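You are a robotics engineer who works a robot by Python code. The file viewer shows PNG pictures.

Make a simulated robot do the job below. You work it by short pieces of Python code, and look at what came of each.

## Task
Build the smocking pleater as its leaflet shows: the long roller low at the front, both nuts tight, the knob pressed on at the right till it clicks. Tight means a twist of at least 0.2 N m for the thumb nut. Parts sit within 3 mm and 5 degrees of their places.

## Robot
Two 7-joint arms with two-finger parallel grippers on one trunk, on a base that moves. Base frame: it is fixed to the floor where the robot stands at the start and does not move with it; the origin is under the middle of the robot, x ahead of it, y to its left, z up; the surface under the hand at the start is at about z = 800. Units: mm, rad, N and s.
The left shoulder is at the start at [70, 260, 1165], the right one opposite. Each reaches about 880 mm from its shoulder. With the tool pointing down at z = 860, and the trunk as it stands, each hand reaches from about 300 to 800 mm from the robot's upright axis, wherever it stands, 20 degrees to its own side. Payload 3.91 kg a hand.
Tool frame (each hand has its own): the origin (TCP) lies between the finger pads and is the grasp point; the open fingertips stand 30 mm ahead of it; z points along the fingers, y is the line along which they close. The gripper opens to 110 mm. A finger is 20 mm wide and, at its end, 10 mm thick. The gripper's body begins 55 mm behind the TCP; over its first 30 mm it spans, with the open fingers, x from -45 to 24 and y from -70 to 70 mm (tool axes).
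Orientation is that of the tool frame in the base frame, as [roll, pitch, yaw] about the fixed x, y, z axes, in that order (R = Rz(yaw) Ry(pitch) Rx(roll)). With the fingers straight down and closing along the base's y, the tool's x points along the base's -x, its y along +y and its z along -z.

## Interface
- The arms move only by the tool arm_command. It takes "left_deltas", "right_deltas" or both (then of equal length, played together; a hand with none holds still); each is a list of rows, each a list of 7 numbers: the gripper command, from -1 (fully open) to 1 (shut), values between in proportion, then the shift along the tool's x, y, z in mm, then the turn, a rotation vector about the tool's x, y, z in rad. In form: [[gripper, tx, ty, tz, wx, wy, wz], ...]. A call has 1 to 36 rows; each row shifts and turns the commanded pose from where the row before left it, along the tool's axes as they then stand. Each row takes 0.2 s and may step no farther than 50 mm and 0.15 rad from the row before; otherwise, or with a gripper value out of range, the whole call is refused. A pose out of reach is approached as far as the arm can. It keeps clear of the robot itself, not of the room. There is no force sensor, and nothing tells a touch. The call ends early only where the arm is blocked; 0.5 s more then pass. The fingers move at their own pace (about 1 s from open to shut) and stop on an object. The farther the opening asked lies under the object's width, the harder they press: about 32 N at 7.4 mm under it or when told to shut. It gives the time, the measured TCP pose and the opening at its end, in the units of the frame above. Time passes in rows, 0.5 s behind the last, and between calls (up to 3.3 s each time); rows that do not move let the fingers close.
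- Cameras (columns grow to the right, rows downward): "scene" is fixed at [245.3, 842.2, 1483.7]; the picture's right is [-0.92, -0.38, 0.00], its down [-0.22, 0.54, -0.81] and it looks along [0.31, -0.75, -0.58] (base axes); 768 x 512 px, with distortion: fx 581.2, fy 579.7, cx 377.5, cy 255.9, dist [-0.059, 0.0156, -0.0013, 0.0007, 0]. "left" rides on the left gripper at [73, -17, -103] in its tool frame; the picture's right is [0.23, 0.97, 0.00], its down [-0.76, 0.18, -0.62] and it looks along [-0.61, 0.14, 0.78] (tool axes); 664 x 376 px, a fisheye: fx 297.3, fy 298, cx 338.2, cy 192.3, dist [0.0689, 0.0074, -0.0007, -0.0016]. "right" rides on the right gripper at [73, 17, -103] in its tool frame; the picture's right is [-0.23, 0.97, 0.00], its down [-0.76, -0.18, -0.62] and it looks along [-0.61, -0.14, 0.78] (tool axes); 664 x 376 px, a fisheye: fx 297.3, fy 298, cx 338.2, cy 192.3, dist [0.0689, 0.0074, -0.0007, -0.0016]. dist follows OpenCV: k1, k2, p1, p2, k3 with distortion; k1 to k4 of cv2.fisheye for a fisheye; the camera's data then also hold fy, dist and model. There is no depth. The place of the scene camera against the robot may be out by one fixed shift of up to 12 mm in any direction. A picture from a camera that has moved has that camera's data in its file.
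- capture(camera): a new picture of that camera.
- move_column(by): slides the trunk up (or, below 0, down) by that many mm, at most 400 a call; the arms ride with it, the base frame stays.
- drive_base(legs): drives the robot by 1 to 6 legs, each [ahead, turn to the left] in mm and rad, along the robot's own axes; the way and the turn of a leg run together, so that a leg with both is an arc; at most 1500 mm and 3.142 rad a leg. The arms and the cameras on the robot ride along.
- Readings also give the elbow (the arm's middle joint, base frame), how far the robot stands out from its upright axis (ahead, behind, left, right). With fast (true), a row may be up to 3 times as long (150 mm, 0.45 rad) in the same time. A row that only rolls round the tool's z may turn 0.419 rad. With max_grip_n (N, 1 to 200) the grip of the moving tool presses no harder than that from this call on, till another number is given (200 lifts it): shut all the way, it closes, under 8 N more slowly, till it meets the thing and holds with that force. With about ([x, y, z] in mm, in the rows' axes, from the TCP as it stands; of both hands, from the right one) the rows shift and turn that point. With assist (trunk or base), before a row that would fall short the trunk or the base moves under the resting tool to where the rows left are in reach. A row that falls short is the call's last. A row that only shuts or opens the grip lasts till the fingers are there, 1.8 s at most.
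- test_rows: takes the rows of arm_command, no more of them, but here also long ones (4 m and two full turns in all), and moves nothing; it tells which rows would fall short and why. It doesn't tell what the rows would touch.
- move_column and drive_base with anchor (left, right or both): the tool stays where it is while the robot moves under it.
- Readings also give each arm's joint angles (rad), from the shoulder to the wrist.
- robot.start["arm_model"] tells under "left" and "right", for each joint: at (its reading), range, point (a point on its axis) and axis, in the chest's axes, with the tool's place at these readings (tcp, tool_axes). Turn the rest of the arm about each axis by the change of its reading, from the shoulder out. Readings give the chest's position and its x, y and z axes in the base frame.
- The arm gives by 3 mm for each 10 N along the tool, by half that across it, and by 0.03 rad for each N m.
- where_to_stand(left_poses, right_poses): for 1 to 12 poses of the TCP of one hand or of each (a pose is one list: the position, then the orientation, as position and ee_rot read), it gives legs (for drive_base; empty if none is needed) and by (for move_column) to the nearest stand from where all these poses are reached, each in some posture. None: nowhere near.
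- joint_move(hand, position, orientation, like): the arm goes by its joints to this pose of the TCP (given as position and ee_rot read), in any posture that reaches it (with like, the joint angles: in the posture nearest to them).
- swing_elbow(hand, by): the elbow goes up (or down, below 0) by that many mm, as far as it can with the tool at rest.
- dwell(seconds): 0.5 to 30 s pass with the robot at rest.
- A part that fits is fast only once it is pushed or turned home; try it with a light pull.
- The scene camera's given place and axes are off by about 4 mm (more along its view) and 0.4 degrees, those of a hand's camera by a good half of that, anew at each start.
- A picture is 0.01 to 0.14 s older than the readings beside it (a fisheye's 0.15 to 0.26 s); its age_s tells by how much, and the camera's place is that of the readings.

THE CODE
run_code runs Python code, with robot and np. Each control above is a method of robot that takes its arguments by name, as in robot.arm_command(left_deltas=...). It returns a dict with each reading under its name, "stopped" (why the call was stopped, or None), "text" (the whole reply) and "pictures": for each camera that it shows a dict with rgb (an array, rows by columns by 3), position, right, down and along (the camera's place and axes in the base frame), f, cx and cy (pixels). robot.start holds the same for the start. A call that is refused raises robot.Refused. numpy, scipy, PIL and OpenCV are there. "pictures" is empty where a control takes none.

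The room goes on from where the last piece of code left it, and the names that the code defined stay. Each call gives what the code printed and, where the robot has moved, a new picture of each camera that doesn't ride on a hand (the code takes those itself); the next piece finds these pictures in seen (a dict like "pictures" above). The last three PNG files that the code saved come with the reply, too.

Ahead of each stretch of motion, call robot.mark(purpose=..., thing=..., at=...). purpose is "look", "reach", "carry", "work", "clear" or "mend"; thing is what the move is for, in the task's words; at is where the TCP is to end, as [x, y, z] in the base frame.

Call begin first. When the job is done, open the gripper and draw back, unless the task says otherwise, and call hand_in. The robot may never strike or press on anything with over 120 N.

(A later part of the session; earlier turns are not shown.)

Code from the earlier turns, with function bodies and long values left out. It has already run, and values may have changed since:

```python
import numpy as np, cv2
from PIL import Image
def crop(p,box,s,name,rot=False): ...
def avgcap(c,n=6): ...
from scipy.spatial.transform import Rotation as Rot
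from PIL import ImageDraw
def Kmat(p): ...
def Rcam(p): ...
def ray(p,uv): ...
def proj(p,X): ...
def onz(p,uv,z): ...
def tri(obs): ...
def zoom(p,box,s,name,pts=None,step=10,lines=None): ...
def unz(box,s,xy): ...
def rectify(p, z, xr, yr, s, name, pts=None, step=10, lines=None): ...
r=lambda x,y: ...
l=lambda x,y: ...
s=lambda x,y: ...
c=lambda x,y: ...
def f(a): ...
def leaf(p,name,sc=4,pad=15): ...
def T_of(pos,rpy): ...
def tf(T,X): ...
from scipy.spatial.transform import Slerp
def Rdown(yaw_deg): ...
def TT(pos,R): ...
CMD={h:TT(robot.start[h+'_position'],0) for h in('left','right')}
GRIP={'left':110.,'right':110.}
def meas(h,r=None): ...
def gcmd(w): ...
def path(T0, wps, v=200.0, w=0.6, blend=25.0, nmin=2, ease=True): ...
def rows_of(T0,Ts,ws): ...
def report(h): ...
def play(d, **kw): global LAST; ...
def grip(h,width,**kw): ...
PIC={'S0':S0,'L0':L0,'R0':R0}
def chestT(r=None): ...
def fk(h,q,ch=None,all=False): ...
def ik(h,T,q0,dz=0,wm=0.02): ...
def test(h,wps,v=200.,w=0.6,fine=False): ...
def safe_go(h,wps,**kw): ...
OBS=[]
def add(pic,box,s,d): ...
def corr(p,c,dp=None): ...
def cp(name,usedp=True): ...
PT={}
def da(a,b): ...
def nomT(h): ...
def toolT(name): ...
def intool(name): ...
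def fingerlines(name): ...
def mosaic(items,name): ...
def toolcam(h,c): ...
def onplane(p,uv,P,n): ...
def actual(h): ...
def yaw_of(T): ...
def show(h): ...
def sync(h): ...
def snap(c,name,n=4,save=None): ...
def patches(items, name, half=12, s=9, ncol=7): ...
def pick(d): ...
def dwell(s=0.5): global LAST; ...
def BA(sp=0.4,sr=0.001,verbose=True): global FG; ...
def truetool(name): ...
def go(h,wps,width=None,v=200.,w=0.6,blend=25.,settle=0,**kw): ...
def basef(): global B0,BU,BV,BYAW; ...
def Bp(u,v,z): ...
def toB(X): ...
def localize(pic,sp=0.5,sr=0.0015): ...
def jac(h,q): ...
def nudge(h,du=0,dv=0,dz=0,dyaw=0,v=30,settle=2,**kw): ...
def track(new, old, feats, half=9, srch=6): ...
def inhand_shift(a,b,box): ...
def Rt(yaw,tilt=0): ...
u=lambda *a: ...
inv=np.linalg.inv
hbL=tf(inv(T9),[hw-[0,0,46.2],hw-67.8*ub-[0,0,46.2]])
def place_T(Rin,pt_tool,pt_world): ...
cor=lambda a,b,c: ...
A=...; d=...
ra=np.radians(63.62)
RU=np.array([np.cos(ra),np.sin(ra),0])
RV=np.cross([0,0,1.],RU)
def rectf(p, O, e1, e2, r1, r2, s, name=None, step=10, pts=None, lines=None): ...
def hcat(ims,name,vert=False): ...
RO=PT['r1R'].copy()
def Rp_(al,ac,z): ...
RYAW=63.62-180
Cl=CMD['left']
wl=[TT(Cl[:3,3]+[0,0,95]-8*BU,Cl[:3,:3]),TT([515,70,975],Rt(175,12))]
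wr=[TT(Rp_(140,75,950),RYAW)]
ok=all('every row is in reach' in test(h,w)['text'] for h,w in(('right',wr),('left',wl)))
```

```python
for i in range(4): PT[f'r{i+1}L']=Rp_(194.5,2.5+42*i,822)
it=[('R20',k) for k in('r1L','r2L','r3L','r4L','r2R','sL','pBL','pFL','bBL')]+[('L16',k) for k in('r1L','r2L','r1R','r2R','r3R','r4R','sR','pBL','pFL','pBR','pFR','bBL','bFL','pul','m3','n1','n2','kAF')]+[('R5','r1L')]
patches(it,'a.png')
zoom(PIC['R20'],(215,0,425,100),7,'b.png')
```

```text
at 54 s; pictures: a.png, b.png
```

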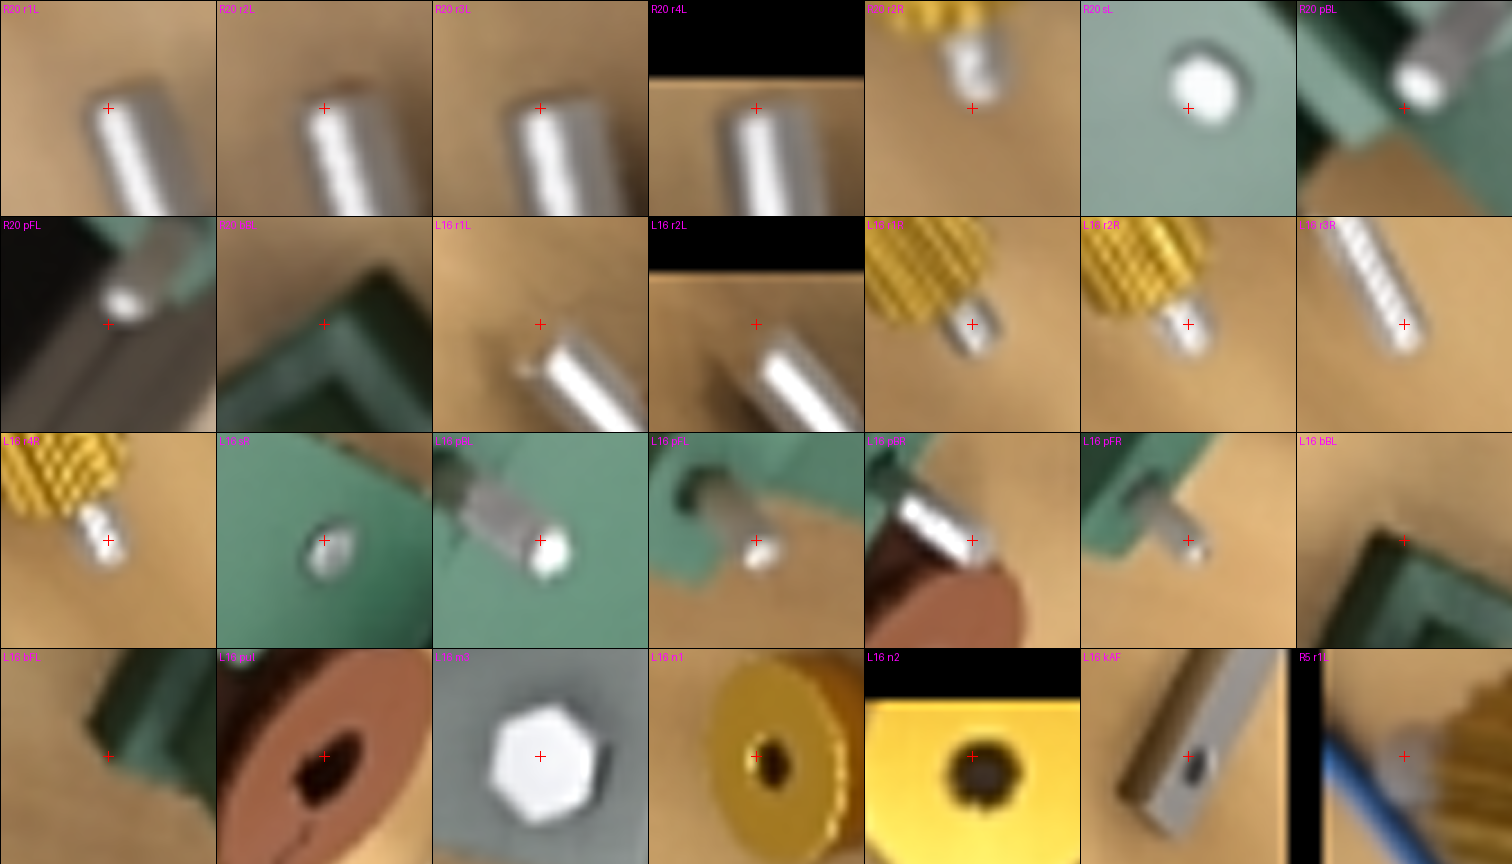

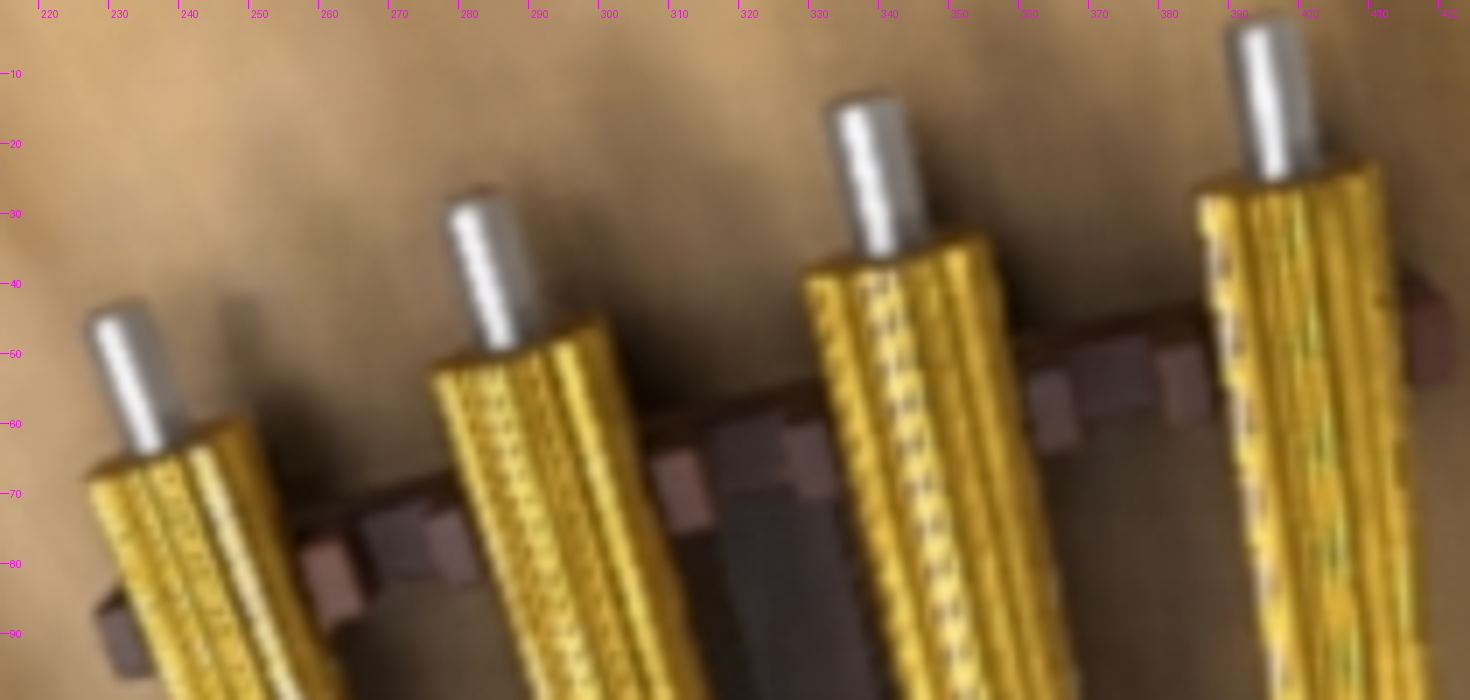

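```python
pick({('R20','r1L'):(121,90),('R20','r2L'):(339,96),('R20','r3L'):(556,98),('R20','r4L'):(769,103),('R20','r2R'):(980,92),('R20','sL'):(1204,90),('R20','pBL'):(1419,87),('R20','pFL'):(123,302),('R20','bBL'):(337,306),
('L16','r1L'):(548,358),('L16','r2L'):(765,350),('L16','r1R'):(980,337),('L16','r2R'):(1194,337),('L16','r3R'):(1408,337),('L16','r4R'):(111,552),('L16','sR'):(331,553),('L16','pBL'):(548,552),('L16','pFL'):(761,554),('L16','pBR'):(980,551),('L16','pFR'):(1196,551),('L16','bBL'):(1409,555),('L16','bFL'):(115,769),('L16','pul'):(332,768),('L16','m3'):(543,764),('L16','n1'):(769,762),('L16','n2'):(984,777),('L16','kAF'):(1197,769)})
# drop the tracked (derived) observations from the fit
OBS[:]=[o for o in OBS if o[0] not in('L11','L12','L13','R12','R18')]
import time; t0=time.time(); BA(sp=0.6,sr=0.0012,verbose=1); basef(); RB=np.array([BU,BV,[0,0,1.]]).T; print(time.time()-t0,B0,BYAW)
for k in('pFR','pBR','pFL','pBL','sL','sR','bBL'): print(k,toB(PT[k]))
d=np.mean([PT[f'r{i}L']-PT[f'r{i}R'] for i in(1,2,3,4)],0); ra=np.arctan2(d[1],d[0]); print(np.degrees(ra),d)
RU=np.array([np.cos(ra),np.sin(ra),0]); RV=np.cross([0,0,1.],RU); RYAW=np.degrees(ra)-180; RO=PT['r1R'].copy(); RO[2]=822
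for k in('r1R','r2R','r3R','r4R','r1L','r2L','r3L','r4L'): print(k,((PT[k]-RO)@RU).round(1),((PT[k]-RO)@-RV).round(1),PT[k][2].round(1))
hcat([rectf(cp('R17'),RO,RU,-RV,(-25,25),(-15,100),10,step=5),rectf(cp('R3'),RO,RU,-RV,(-5,25),(-15,100),10,step=5),rectf(cp('R20'),RO,RU,-RV,(165,200),(-15,100),10,step=5)],'a.png')
O=np.array([B0[0],B0[1],857.0])
hcat([rectf(cp('R20'),O,-BV,-BU,(-110,-70),(-55,55),9,step=5),rectf(cp('L16'),O,-BV,-BU,(-110,-70),(-55,55),9,step=5),rectf(cp('L16'),O,-BV,-BU,(70,110),(-55,55),9,step=5),rectf(cp('L10'),O,-BV,-BU,(70,110),(-55,55),9,step=5)],'b.png')
```

```text
cost 85.93992626503908 n 374 finger [ 9.59   0.333 29.471] 0.5992832991945534
left [2.703 0.395 2.751] [-1.985  0.029  4.21 ] sd [0.219 0.446 0.742] [1.479 0.993 1.008]
right [ 0.583 -1.044 -0.276] [-0.642 -2.129 -0.501] sd [0.235 0.429 0.748] [1.307 1.157 0.98 ]
scene [ 4.423  6.807 -1.184] [0.486 2.739 2.02 ] sd [2.481 2.22  1.693] [1.923 2.185 1.89 ]
L0 rms 0.24 [] (array([ 0.85,  0.03, -0.35]), array([ 0.7, -0.5,  1.7]))
L10 rms 0.11 [] (array([0.3 , 0.09, 0.22]), array([-0.2, -0. , -0.5]))
L16 rms 0.22 [] (array([ 0.61,  0.37, -0.31]), array([ 1.6, -1.2,  0.2]))
L6 rms 0.15 [] (array([-0.2 ,  0.56,  0.  ]), array([ 0.4,  0.5, -2.2]))
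L7 rms 0.07 [] (array([-0.14, -0.12,  0.06]), array([-0.1,  0. ,  0.1]))
L9 rms 0.07 [] (array([-0.51,  0.01, -0.1 ]), array([ 0.1,  0.3, -0.3]))
R0 rms 0.38 [('pBL', array([0.6, 1.1])), ('r4R', array([ 1.3, -0.3]))] (array([0.38, 0.02, 0.32]), array([ 0.1, -0.4, -0.4]))
R1 rms 0.32 [] (array([-1.3,  0.4,  1.6]), array([-0.3, -2.6,  2.1]))
R10 rms 0.19 [] (array([-0.34,  0.29, -0.34]), array([ 0.2, -0.2, -0.6]))
R11 rms 0.11 [] (array([ 0.75, -0.56, -0.28]), array([-1.2, -0.6, -0.2]))
R17 rms 0.27 [] (array([-0.61, -0.33,  0.29]), array([-0.2,  0.8,  0.3]))
R2 rms 0.3 [] (array([-0.13,  0.15,  0.93]), array([0.7, 0.7, 1.3]))
R20 rms 0.34 [] (array([-1.52, -0.08,  0.89]), array([-0.1,  1.9,  0.2]))
R3 rms 0.24 [] (array([-0.67, -0.77,  0.74]), array([-2.2,  0.2,  2.5]))
R5 rms 0.22 [] (array([-0.26, -0.15, -0.12]), array([-0.3,  0.2, -0.2]))
R7 rms 0.3 [] (array([ 0.61, -0.04, -0.36]), array([-0.1, -0.4,  0.1]))
R9 rms 0.1 [] (array([ 0.18, -0.52, -0.31]), array([ 1.1, -1.7, -1.7]))
S0 rms 0.29 [] 
20.963640451431274 [ 443.893 -187.34     0.   ] -12.386317010536713
pFR [-33.881 -89.423 871.588]
pBR [ 33.881 -89.431 878.912]
pFL [-33.891  89.44  871.515]
pBL [ 33.891  89.413 878.814]
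sL [ 37.749  49.908 812.154]
sR [ 37.919 -49.604 812.162]
bBL [ 50.876 103.473 810.509]
63.174778940795484 [ 90.088 178.149   0.391]
r1R 0.0 0.0 821.3
r2R -0.0 41.9 821.4
r3R -20.1 84.0 822.1
r4R -0.4 125.7 822.3
r1L 194.1 -0.3 822.1
r2L 194.4 41.9 822.4
r3L 194.7 84.1 821.9
r4L 194.8 125.9 822.3
at 54 s; pictures: a.png, b.png
```

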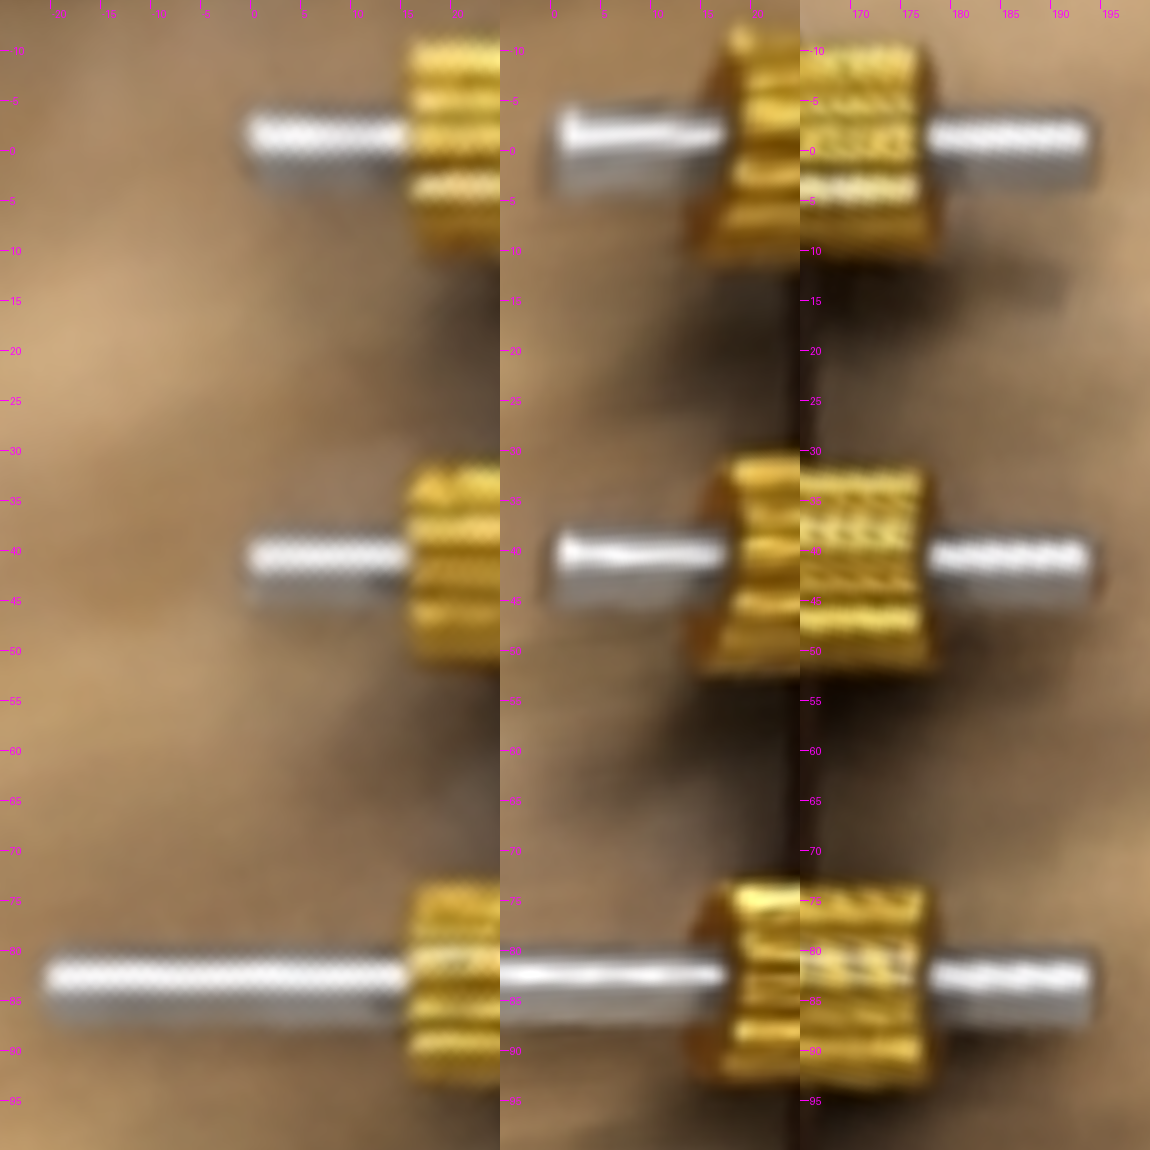

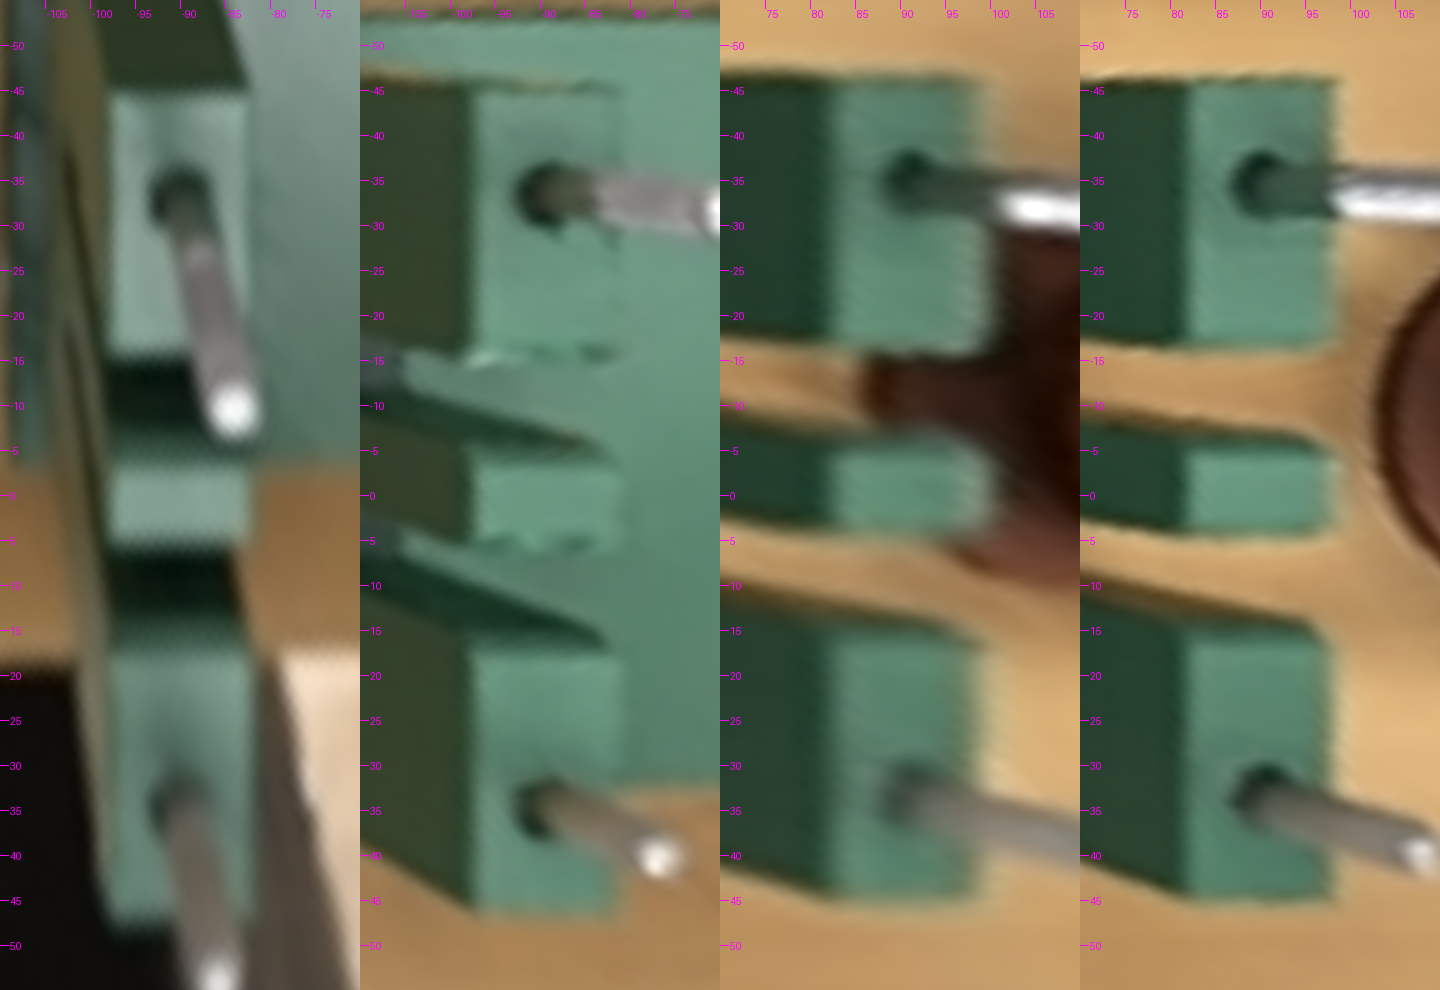

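```python
CMD['right']=TT(CMD['right'][:3,3]+[-0.8,0.3,-0.3],Rot.from_rotvec([.002,-.002,0]).as_matrix()@CMD['right'][:3,:3])
RC={1:Rp_(97.05,-0.15,821.8),2:Rp_(97.1,41.9,822),3:Rp_(97.2,84.05,822),4:Rp_(97.1,125.8,822.2)}
g=RC[3]+[0,0,24]
safe_go('right',[TT(g+[0,0,35],RYAW),TT(g,RYAW)],v=130,blend=15,settle=2)
show('right'); snap('right','R21',save='a.png'); snap('left','L17',save='b.png')
```

```text
TEST every row is in reach
right t 55.6 pos [ 638.9 -209.9  846.9] err [ 1.  -1.9  0.9] rot [ 0.     0.007 -0.002] w 29.7 q [1.728, 0.222, -2.225, 1.148, -1.054, 0.387, -1.696] stop None
right actual [ 639.28 -207.97  845.24] yaw -116.88 err [ 1.34  0.01 -0.76] [-1.5  7.3 -1. ]
at 56 s; pictures: scene, a.png, b.png
```

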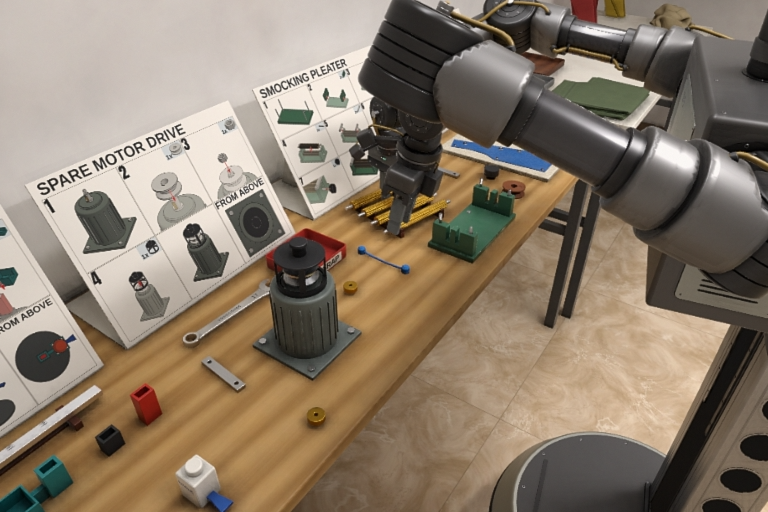

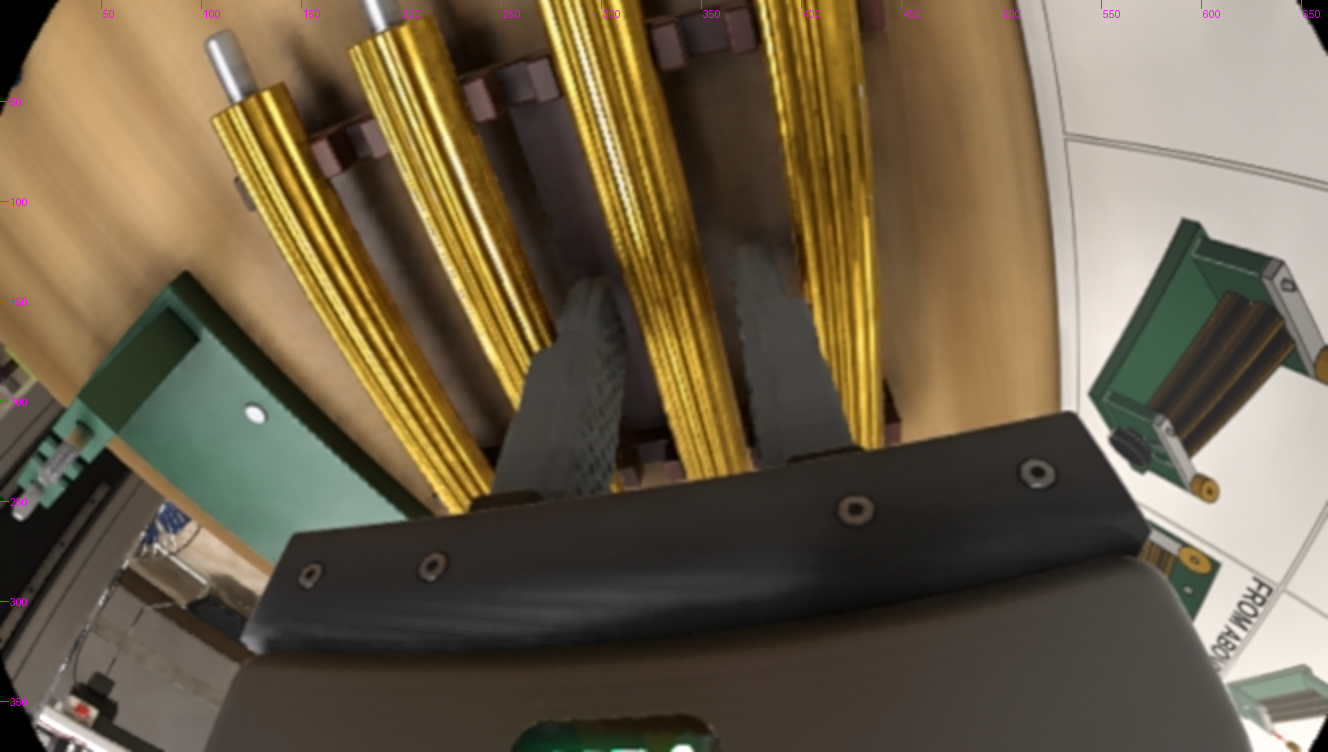

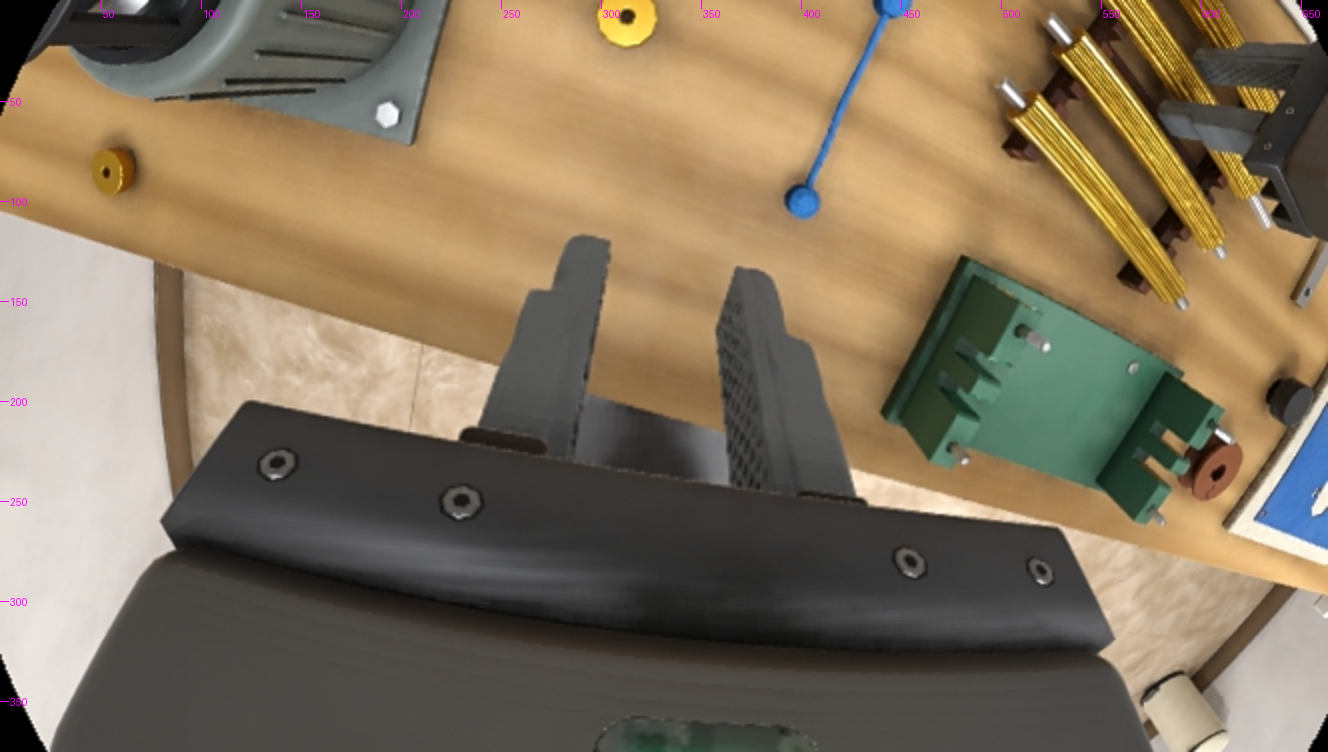

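```python
grip('right',0); show('right'); snap('right','R22')
for i in(1,2,3,4): PT[f'e{i}L']=RC[i]+80.9*RU
patches([('R22',k) for k in('r1L','e1L','e2L','sL','bBL','pFL','pBL')],'a.png',half=14,s=8)
hcat([rectf(cp('R20'),RO,RU,-RV,(140,200),(-25,150),6,step=5),rectf(cp('R22'),RO,RU,-RV,(140,200),(-25,150),6,step=5),rectf(cp('R22'),RO,RU,-RV,(30,140),(-25,150),6,step=5)],'b.png')
```

```text
right t 56.2 pos [ 639.  -209.8  846.9] err [ 1.1 -1.8  0.9] rot [ 0.     0.007 -0.002] w 19.6 q [1.728, 0.222, -2.225, 1.147, -1.054, 0.389, -1.696] stop None
right actual [ 639.36 -207.92  845.22] yaw -116.9 err [ 1.42  0.06 -0.78] [-1.1  7.3 -1.3]
at 56 s; pictures: scene, a.png, b.png
```

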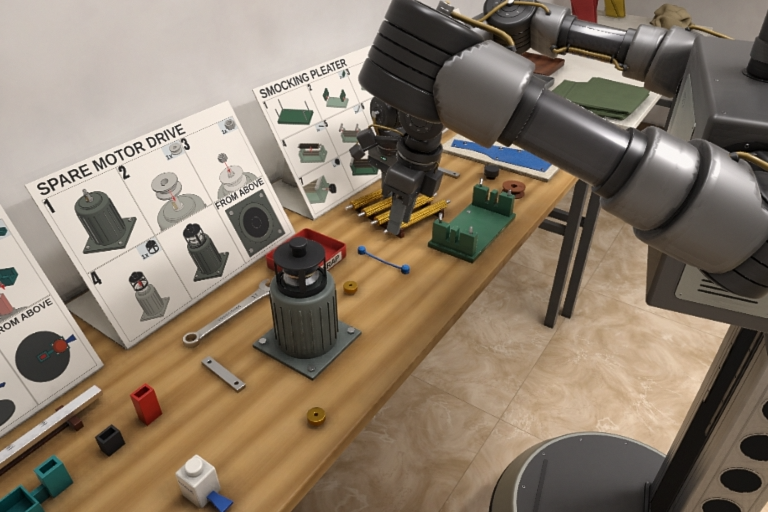

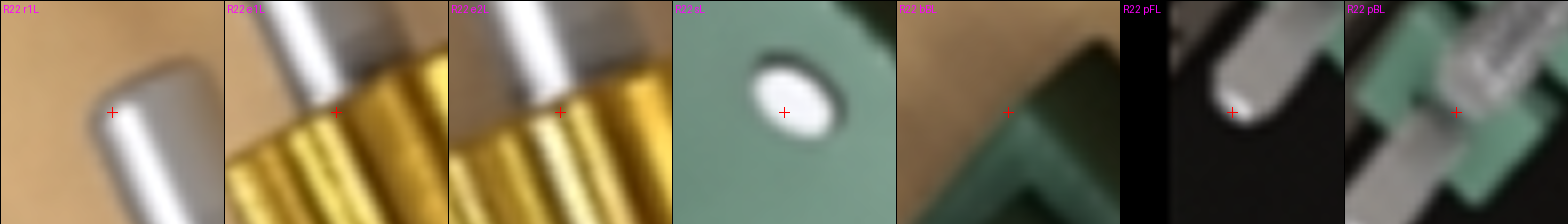

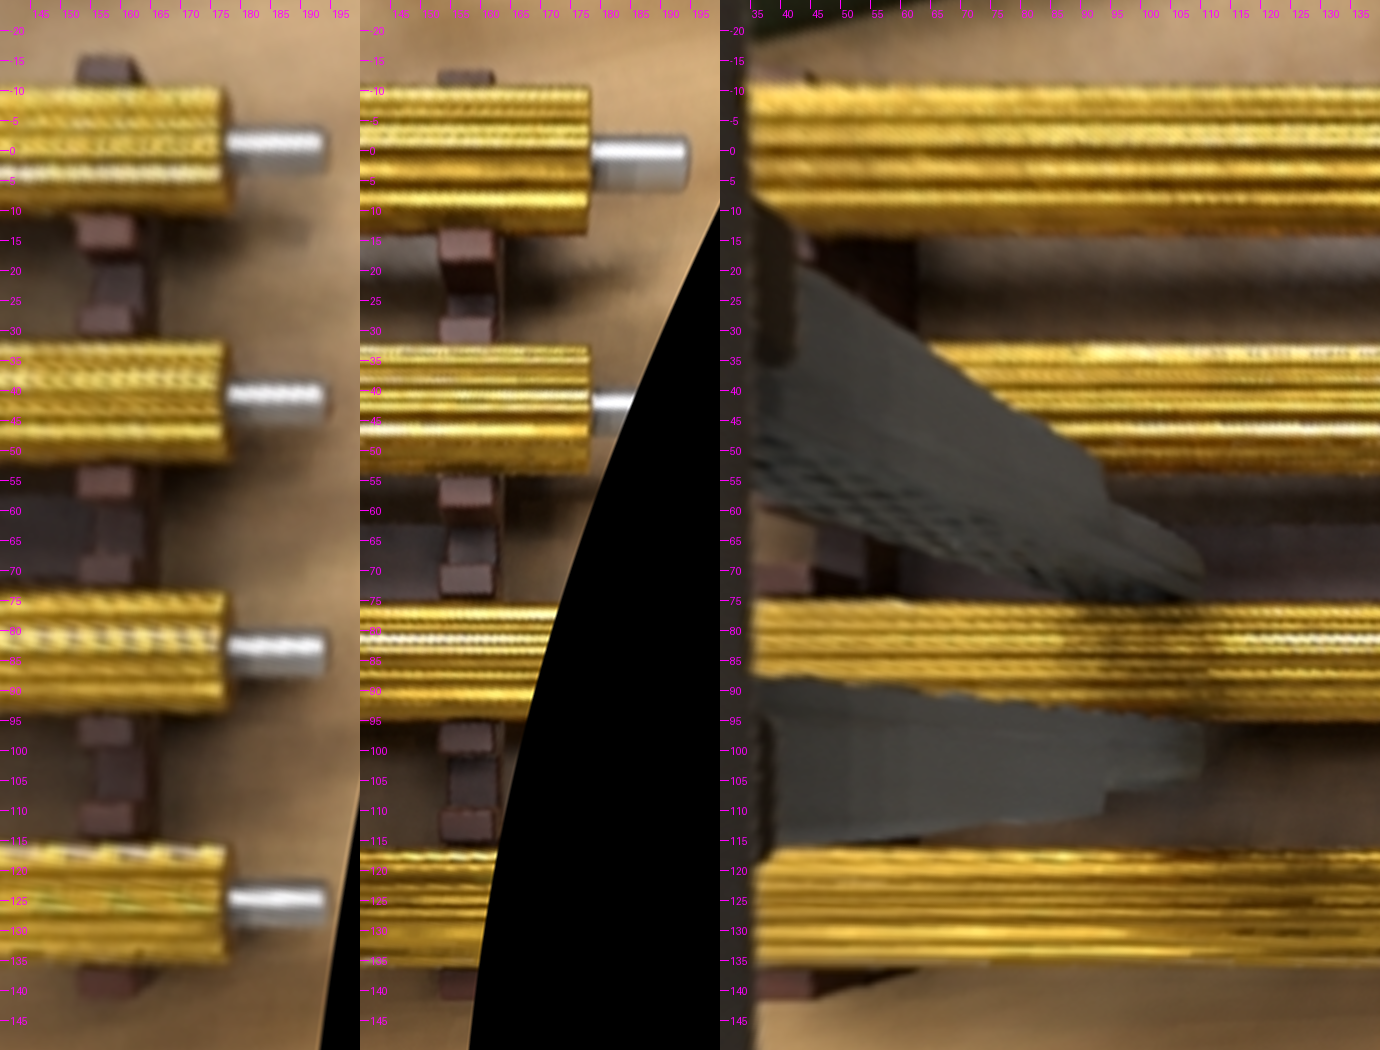

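```python
pick({('R22','r1L'):(140,82),('R22','sL'):(793,103),('R22','bBL'):(1023,104),('R22','pFL'):(1235,108),('R22','e1L'):(347,97),('R22','e2L'):(577,93)})
T=localize('R22',sp=0.8)
def roller_inhand(T,c):
    rc=tf(inv(T),c); print('roller in tool',rc)
    rc[1]=0
    ax=T[:3,:3].T@RU; ax[1]=0; ax/=np.linalg.norm(ax)
    return rc,ax
rc,rax=roller_inhand(T,RC[3])
def rollerT(u,v,z,pitch=0,lean=0):
    # pitch>0: left end low; lean>0: hand comes from the far side
    R0_=Rdown(BYAW-90)
    Rin=Rot.from_rotvec(np.cross(rax,[1,0,0])).as_matrix()  # roller axis -> tool x
    R=Rot.from_rotvec(-BU*np.radians(pitch)).as_matrix()@Rot.from_rotvec(BV*np.radians(lean)).as_matrix()@R0_@Rin
    return TT(Bp(u,v,z)-R@rc,R)
def rends(T): return toB(tf(T,[rc+81*rax,rc,rc-81*rax]))
print(rends(rollerT(-10.5,-2.5,872,3)))
robot.mark(purpose='carry',thing='long roller',at=list(rollerT(-10.5,0,830.3)[:3,3]))
C=CMD['right']
safe_go('right',[TT(C[:3,3]+[0,0,75],C[:3,:3]),rollerT(0,-2.5,905,2),rollerT(-10.5,-2.5,874.5,3)],v=170,blend=30,settle=2)
show('right'); snap('right','R23',save='a.png'); snap('left','L18'); zoom(PIC['L18'],(430,100,640,290),6,'b.png')
patches([('R23',k) for k in('sL','sR','bBL','bBR','bFL','pFL','pBL','r1R','r2R','r1L','kAF')],'c.png',half=14,s=8,ncol=6)
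```

```text
R22 dp [-1.43  0.06  0.22] [ 0.4  0.2 -0.8] rms 0.72
roller in tool [-0.049  0.299 23.422]
[[-10.5    78.389 867.761]
 [-10.5    -2.5   872.   ]
 [-10.5   -83.389 876.239]]
TEST every row is in reach
right t 59.1 pos [ 431.9 -186.9  897.6] err [-1.5 -0.7 -0.3] rot [0.003 0.    0.001] w 19.6 q [1.885, 0.414, -2.04, 2.147, -1.185, 0.079, -1.251] stop None
right actual [ 433.69 -186.18  897.67] yaw -102.34 err [ 0.29  0.01 -0.21] [0.5 0.8 0.7]
at 59 s; pictures: scene, a.png, b.png, c.png
```

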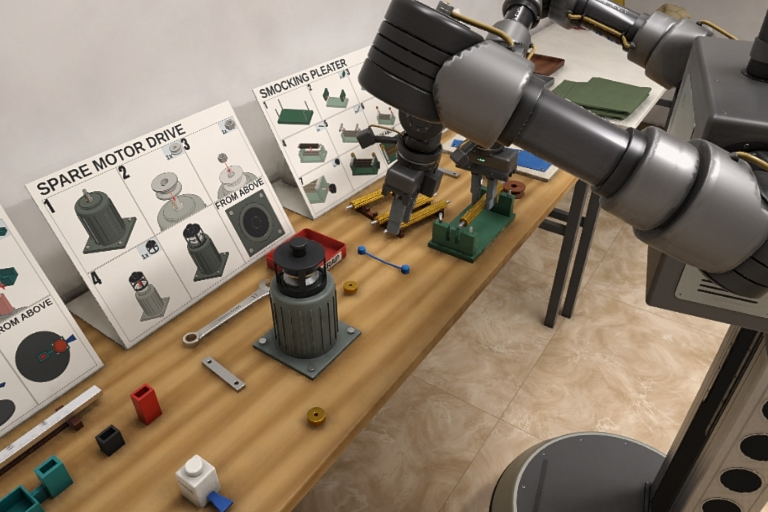

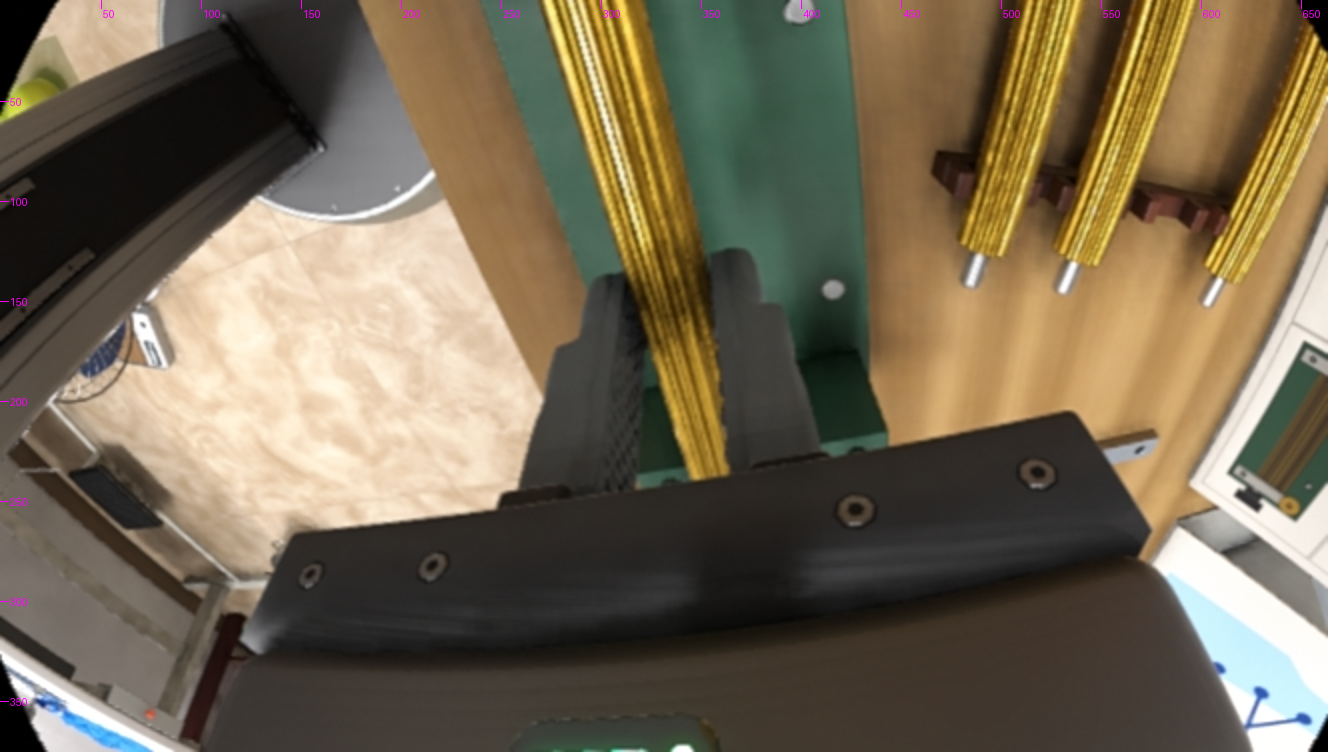

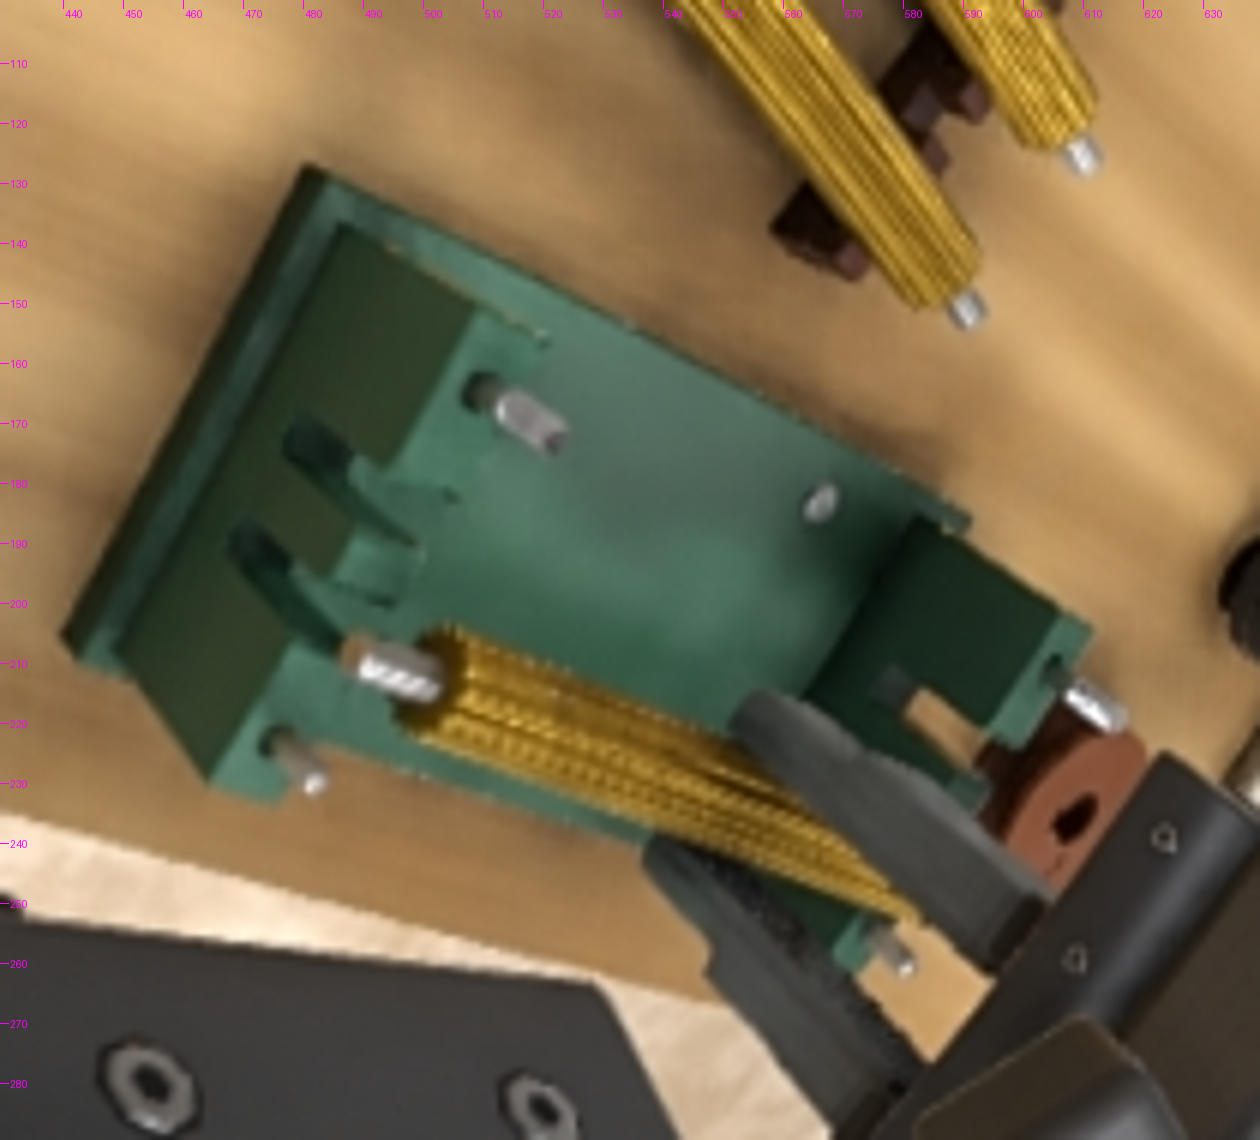

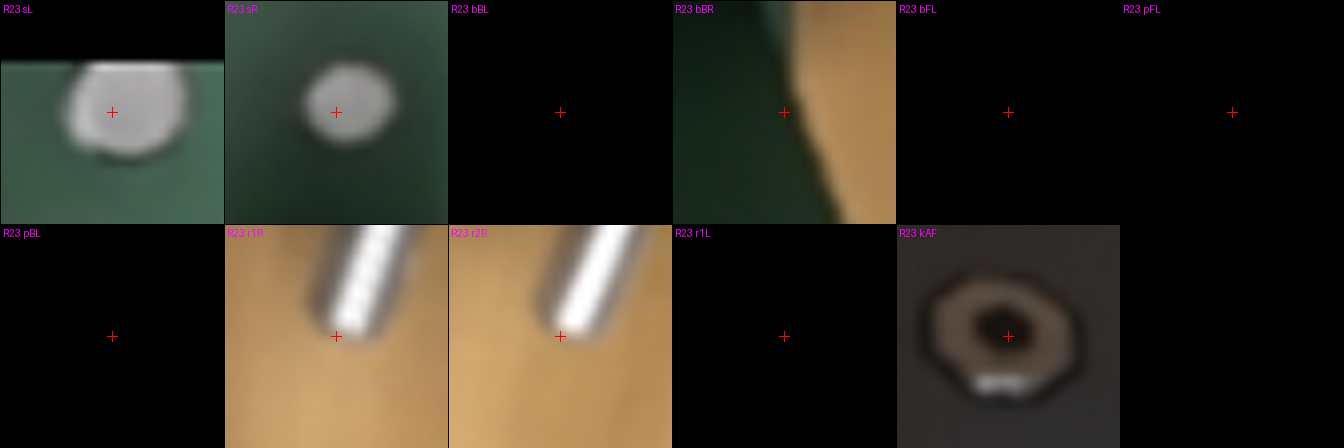

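```python
pick({('R23','sL'):(133,103),('R23','sR'):(350,103),('R23','r1R'):(350,322),('R23','r2R'):(573,322)})
T=localize('R23',sp=0.8); print(rends(T)); print('cmd',rends(CMD['right']))
LF=['sR','pFL','pBR','pFR','bBL','bFL','m3','n1','n2','pul']
def leftview(name,T,save='b.png',long=False):
    snap('left',name); track(name,'L16',LF,half=6,srch=4); localize(name,sp=0.8)
    q=cp(name); a=np.linspace(0,2*np.pi,25); ax=T[:3,:3]@rax; c=tf(T,rc); e1=np.cross(ax,[0,0,1.]); e1/=np.linalg.norm(e1); e2=np.cross(ax,e1)
    circ=lambda s,r:proj(q,c+s*ax+r*(np.outer(np.cos(a),e1)+np.outer(np.sin(a),e2)))
    zoom(PIC[name],(450,150,630,290),8,save,lines=[circ(97.2,3.5),circ(81,10),circ(-81,10)])
leftview('L18',T)
```

```text
R23 dp [-1.61  0.06  0.72] [-0.5  0.2 -0.8] rms 0.24
[[-11.896  78.133 870.798]
 [-11.904  -2.755 875.053]
 [-11.912 -83.643 879.308]]
cmd [[-10.5    78.389 870.261]
 [-10.5    -2.5   874.5  ]
 [-10.5   -83.389 878.739]]
L18 dp [ 0.39  0.28 -0.28] [ 1.8 -0.6 -0.1] rms 0.16
at 59 s; pictures: b.png
```

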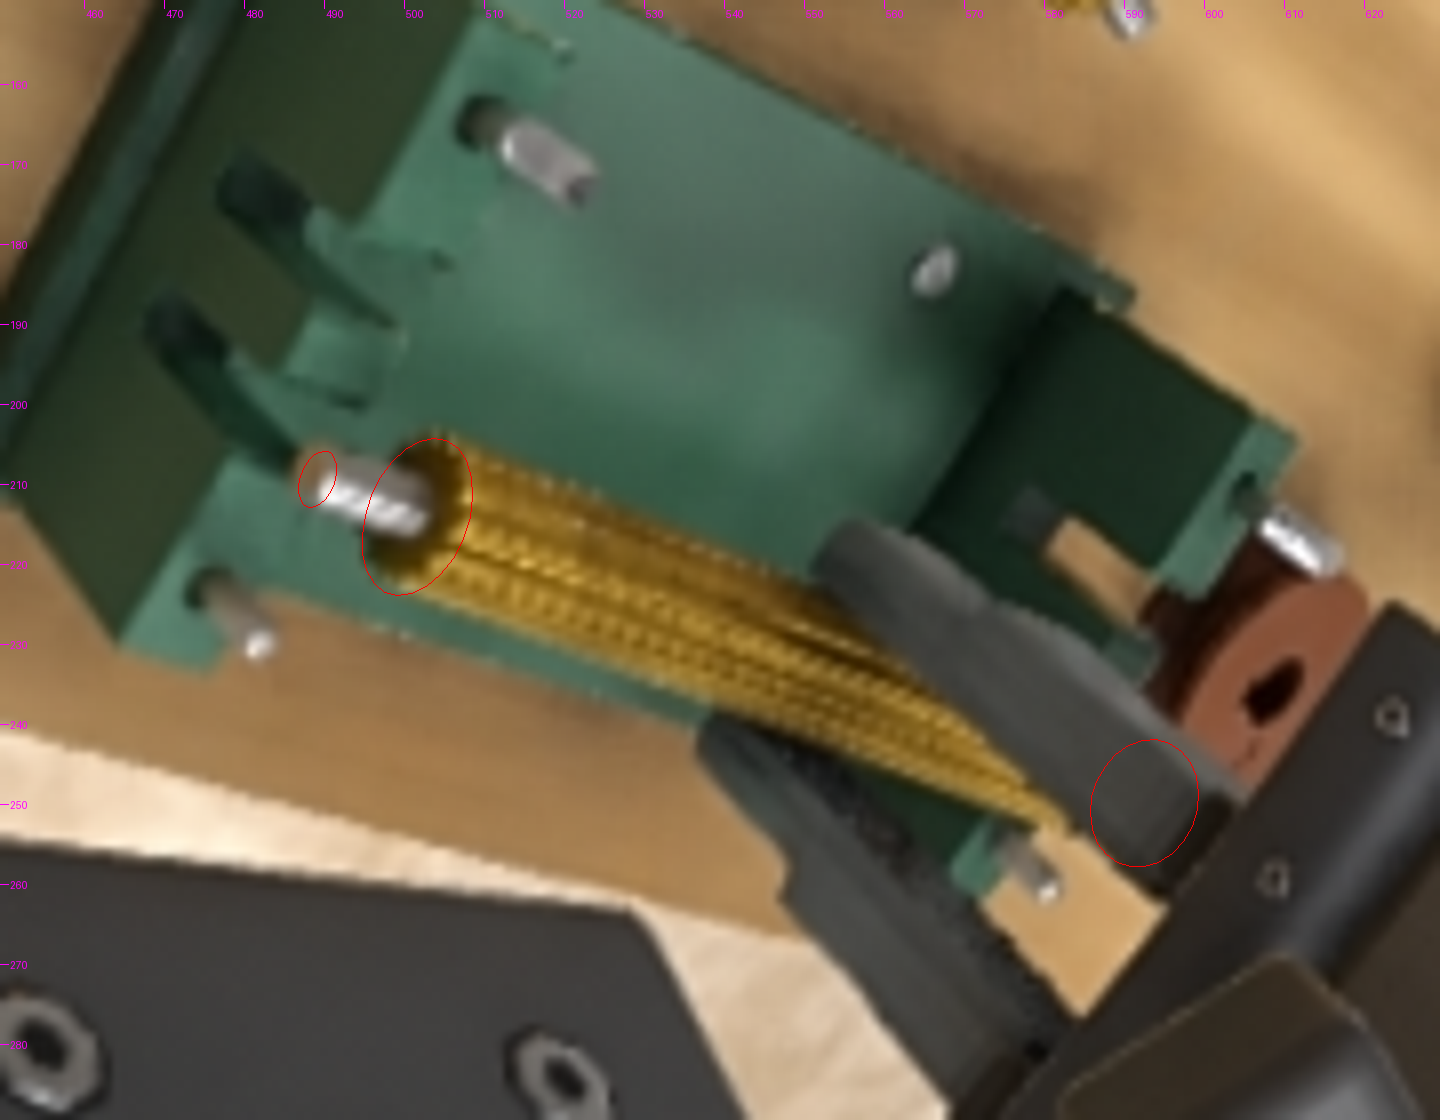

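```python
CMD['right'][:3,3]+=-1.1*BU-0.25*BV+[0,0,0.5]
def seq(h,items,width=None,settle=2,**kw):
    # items: (pose, rows) ; straight interpolation
    Ts=[];T=CMD[h]
    for Tn,n in items:
        sl=Slerp([0,1],Rot.from_matrix([T[:3,:3],Tn[:3,:3]]))
        for i in range(1,n+1): Ts.append(TT(T[:3,3]+(Tn[:3,3]-T[:3,3])*i/n,sl(i/n).as_matrix()))
        T=Tn
    return play({h:(Ts+[T]*settle,GRIP[h] if width is None else width)},**kw)
seq('right',[(rollerT(-10.5,-2.5,866.5,3),3),(rollerT(-10.5,1.2,866.3,3),3),(rollerT(-10.5,1.2,866.3,3),1),(rollerT(-10.5,1.2,861,0),4),(rollerT(-10.5,0.2,858,0),2)])
A=show('right'); snap('right','R24',save='a.png'); print(rends(A)); inhand_shift('R23','R24',(285,15,335,75))
leftview('L19',A)
```

```text
right t 62.2 pos [ 433.8 -185.2  881.3] err [ 0.1 -0.4 -0.1] rot [-0.002  0.001  0.001] w 19.6 q [1.84, 0.442, -2.042, 2.14, -1.15, 0.023, -1.281] stop None
right actual [ 434.64 -183.99  880.91] yaw -102.42 err [ 0.93  0.77 -0.51] [-0.4  2.7 -0.5]
[[ -9.777  82.123 857.409]
 [ -9.819   1.123 857.491]
 [ -9.861 -79.877 857.572]]
in-hand shift px [0. 0.] 0.99
lost pBR 0.6154151558876038
lost pFR 0.34967055916786194
lost pul 0.36939841508865356
L19 dp [ 0.88  0.39 -0.43] [ 1.7 -0.8  0.5] rms 0.16
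at 62 s; pictures: scene, a.png, b.png
```

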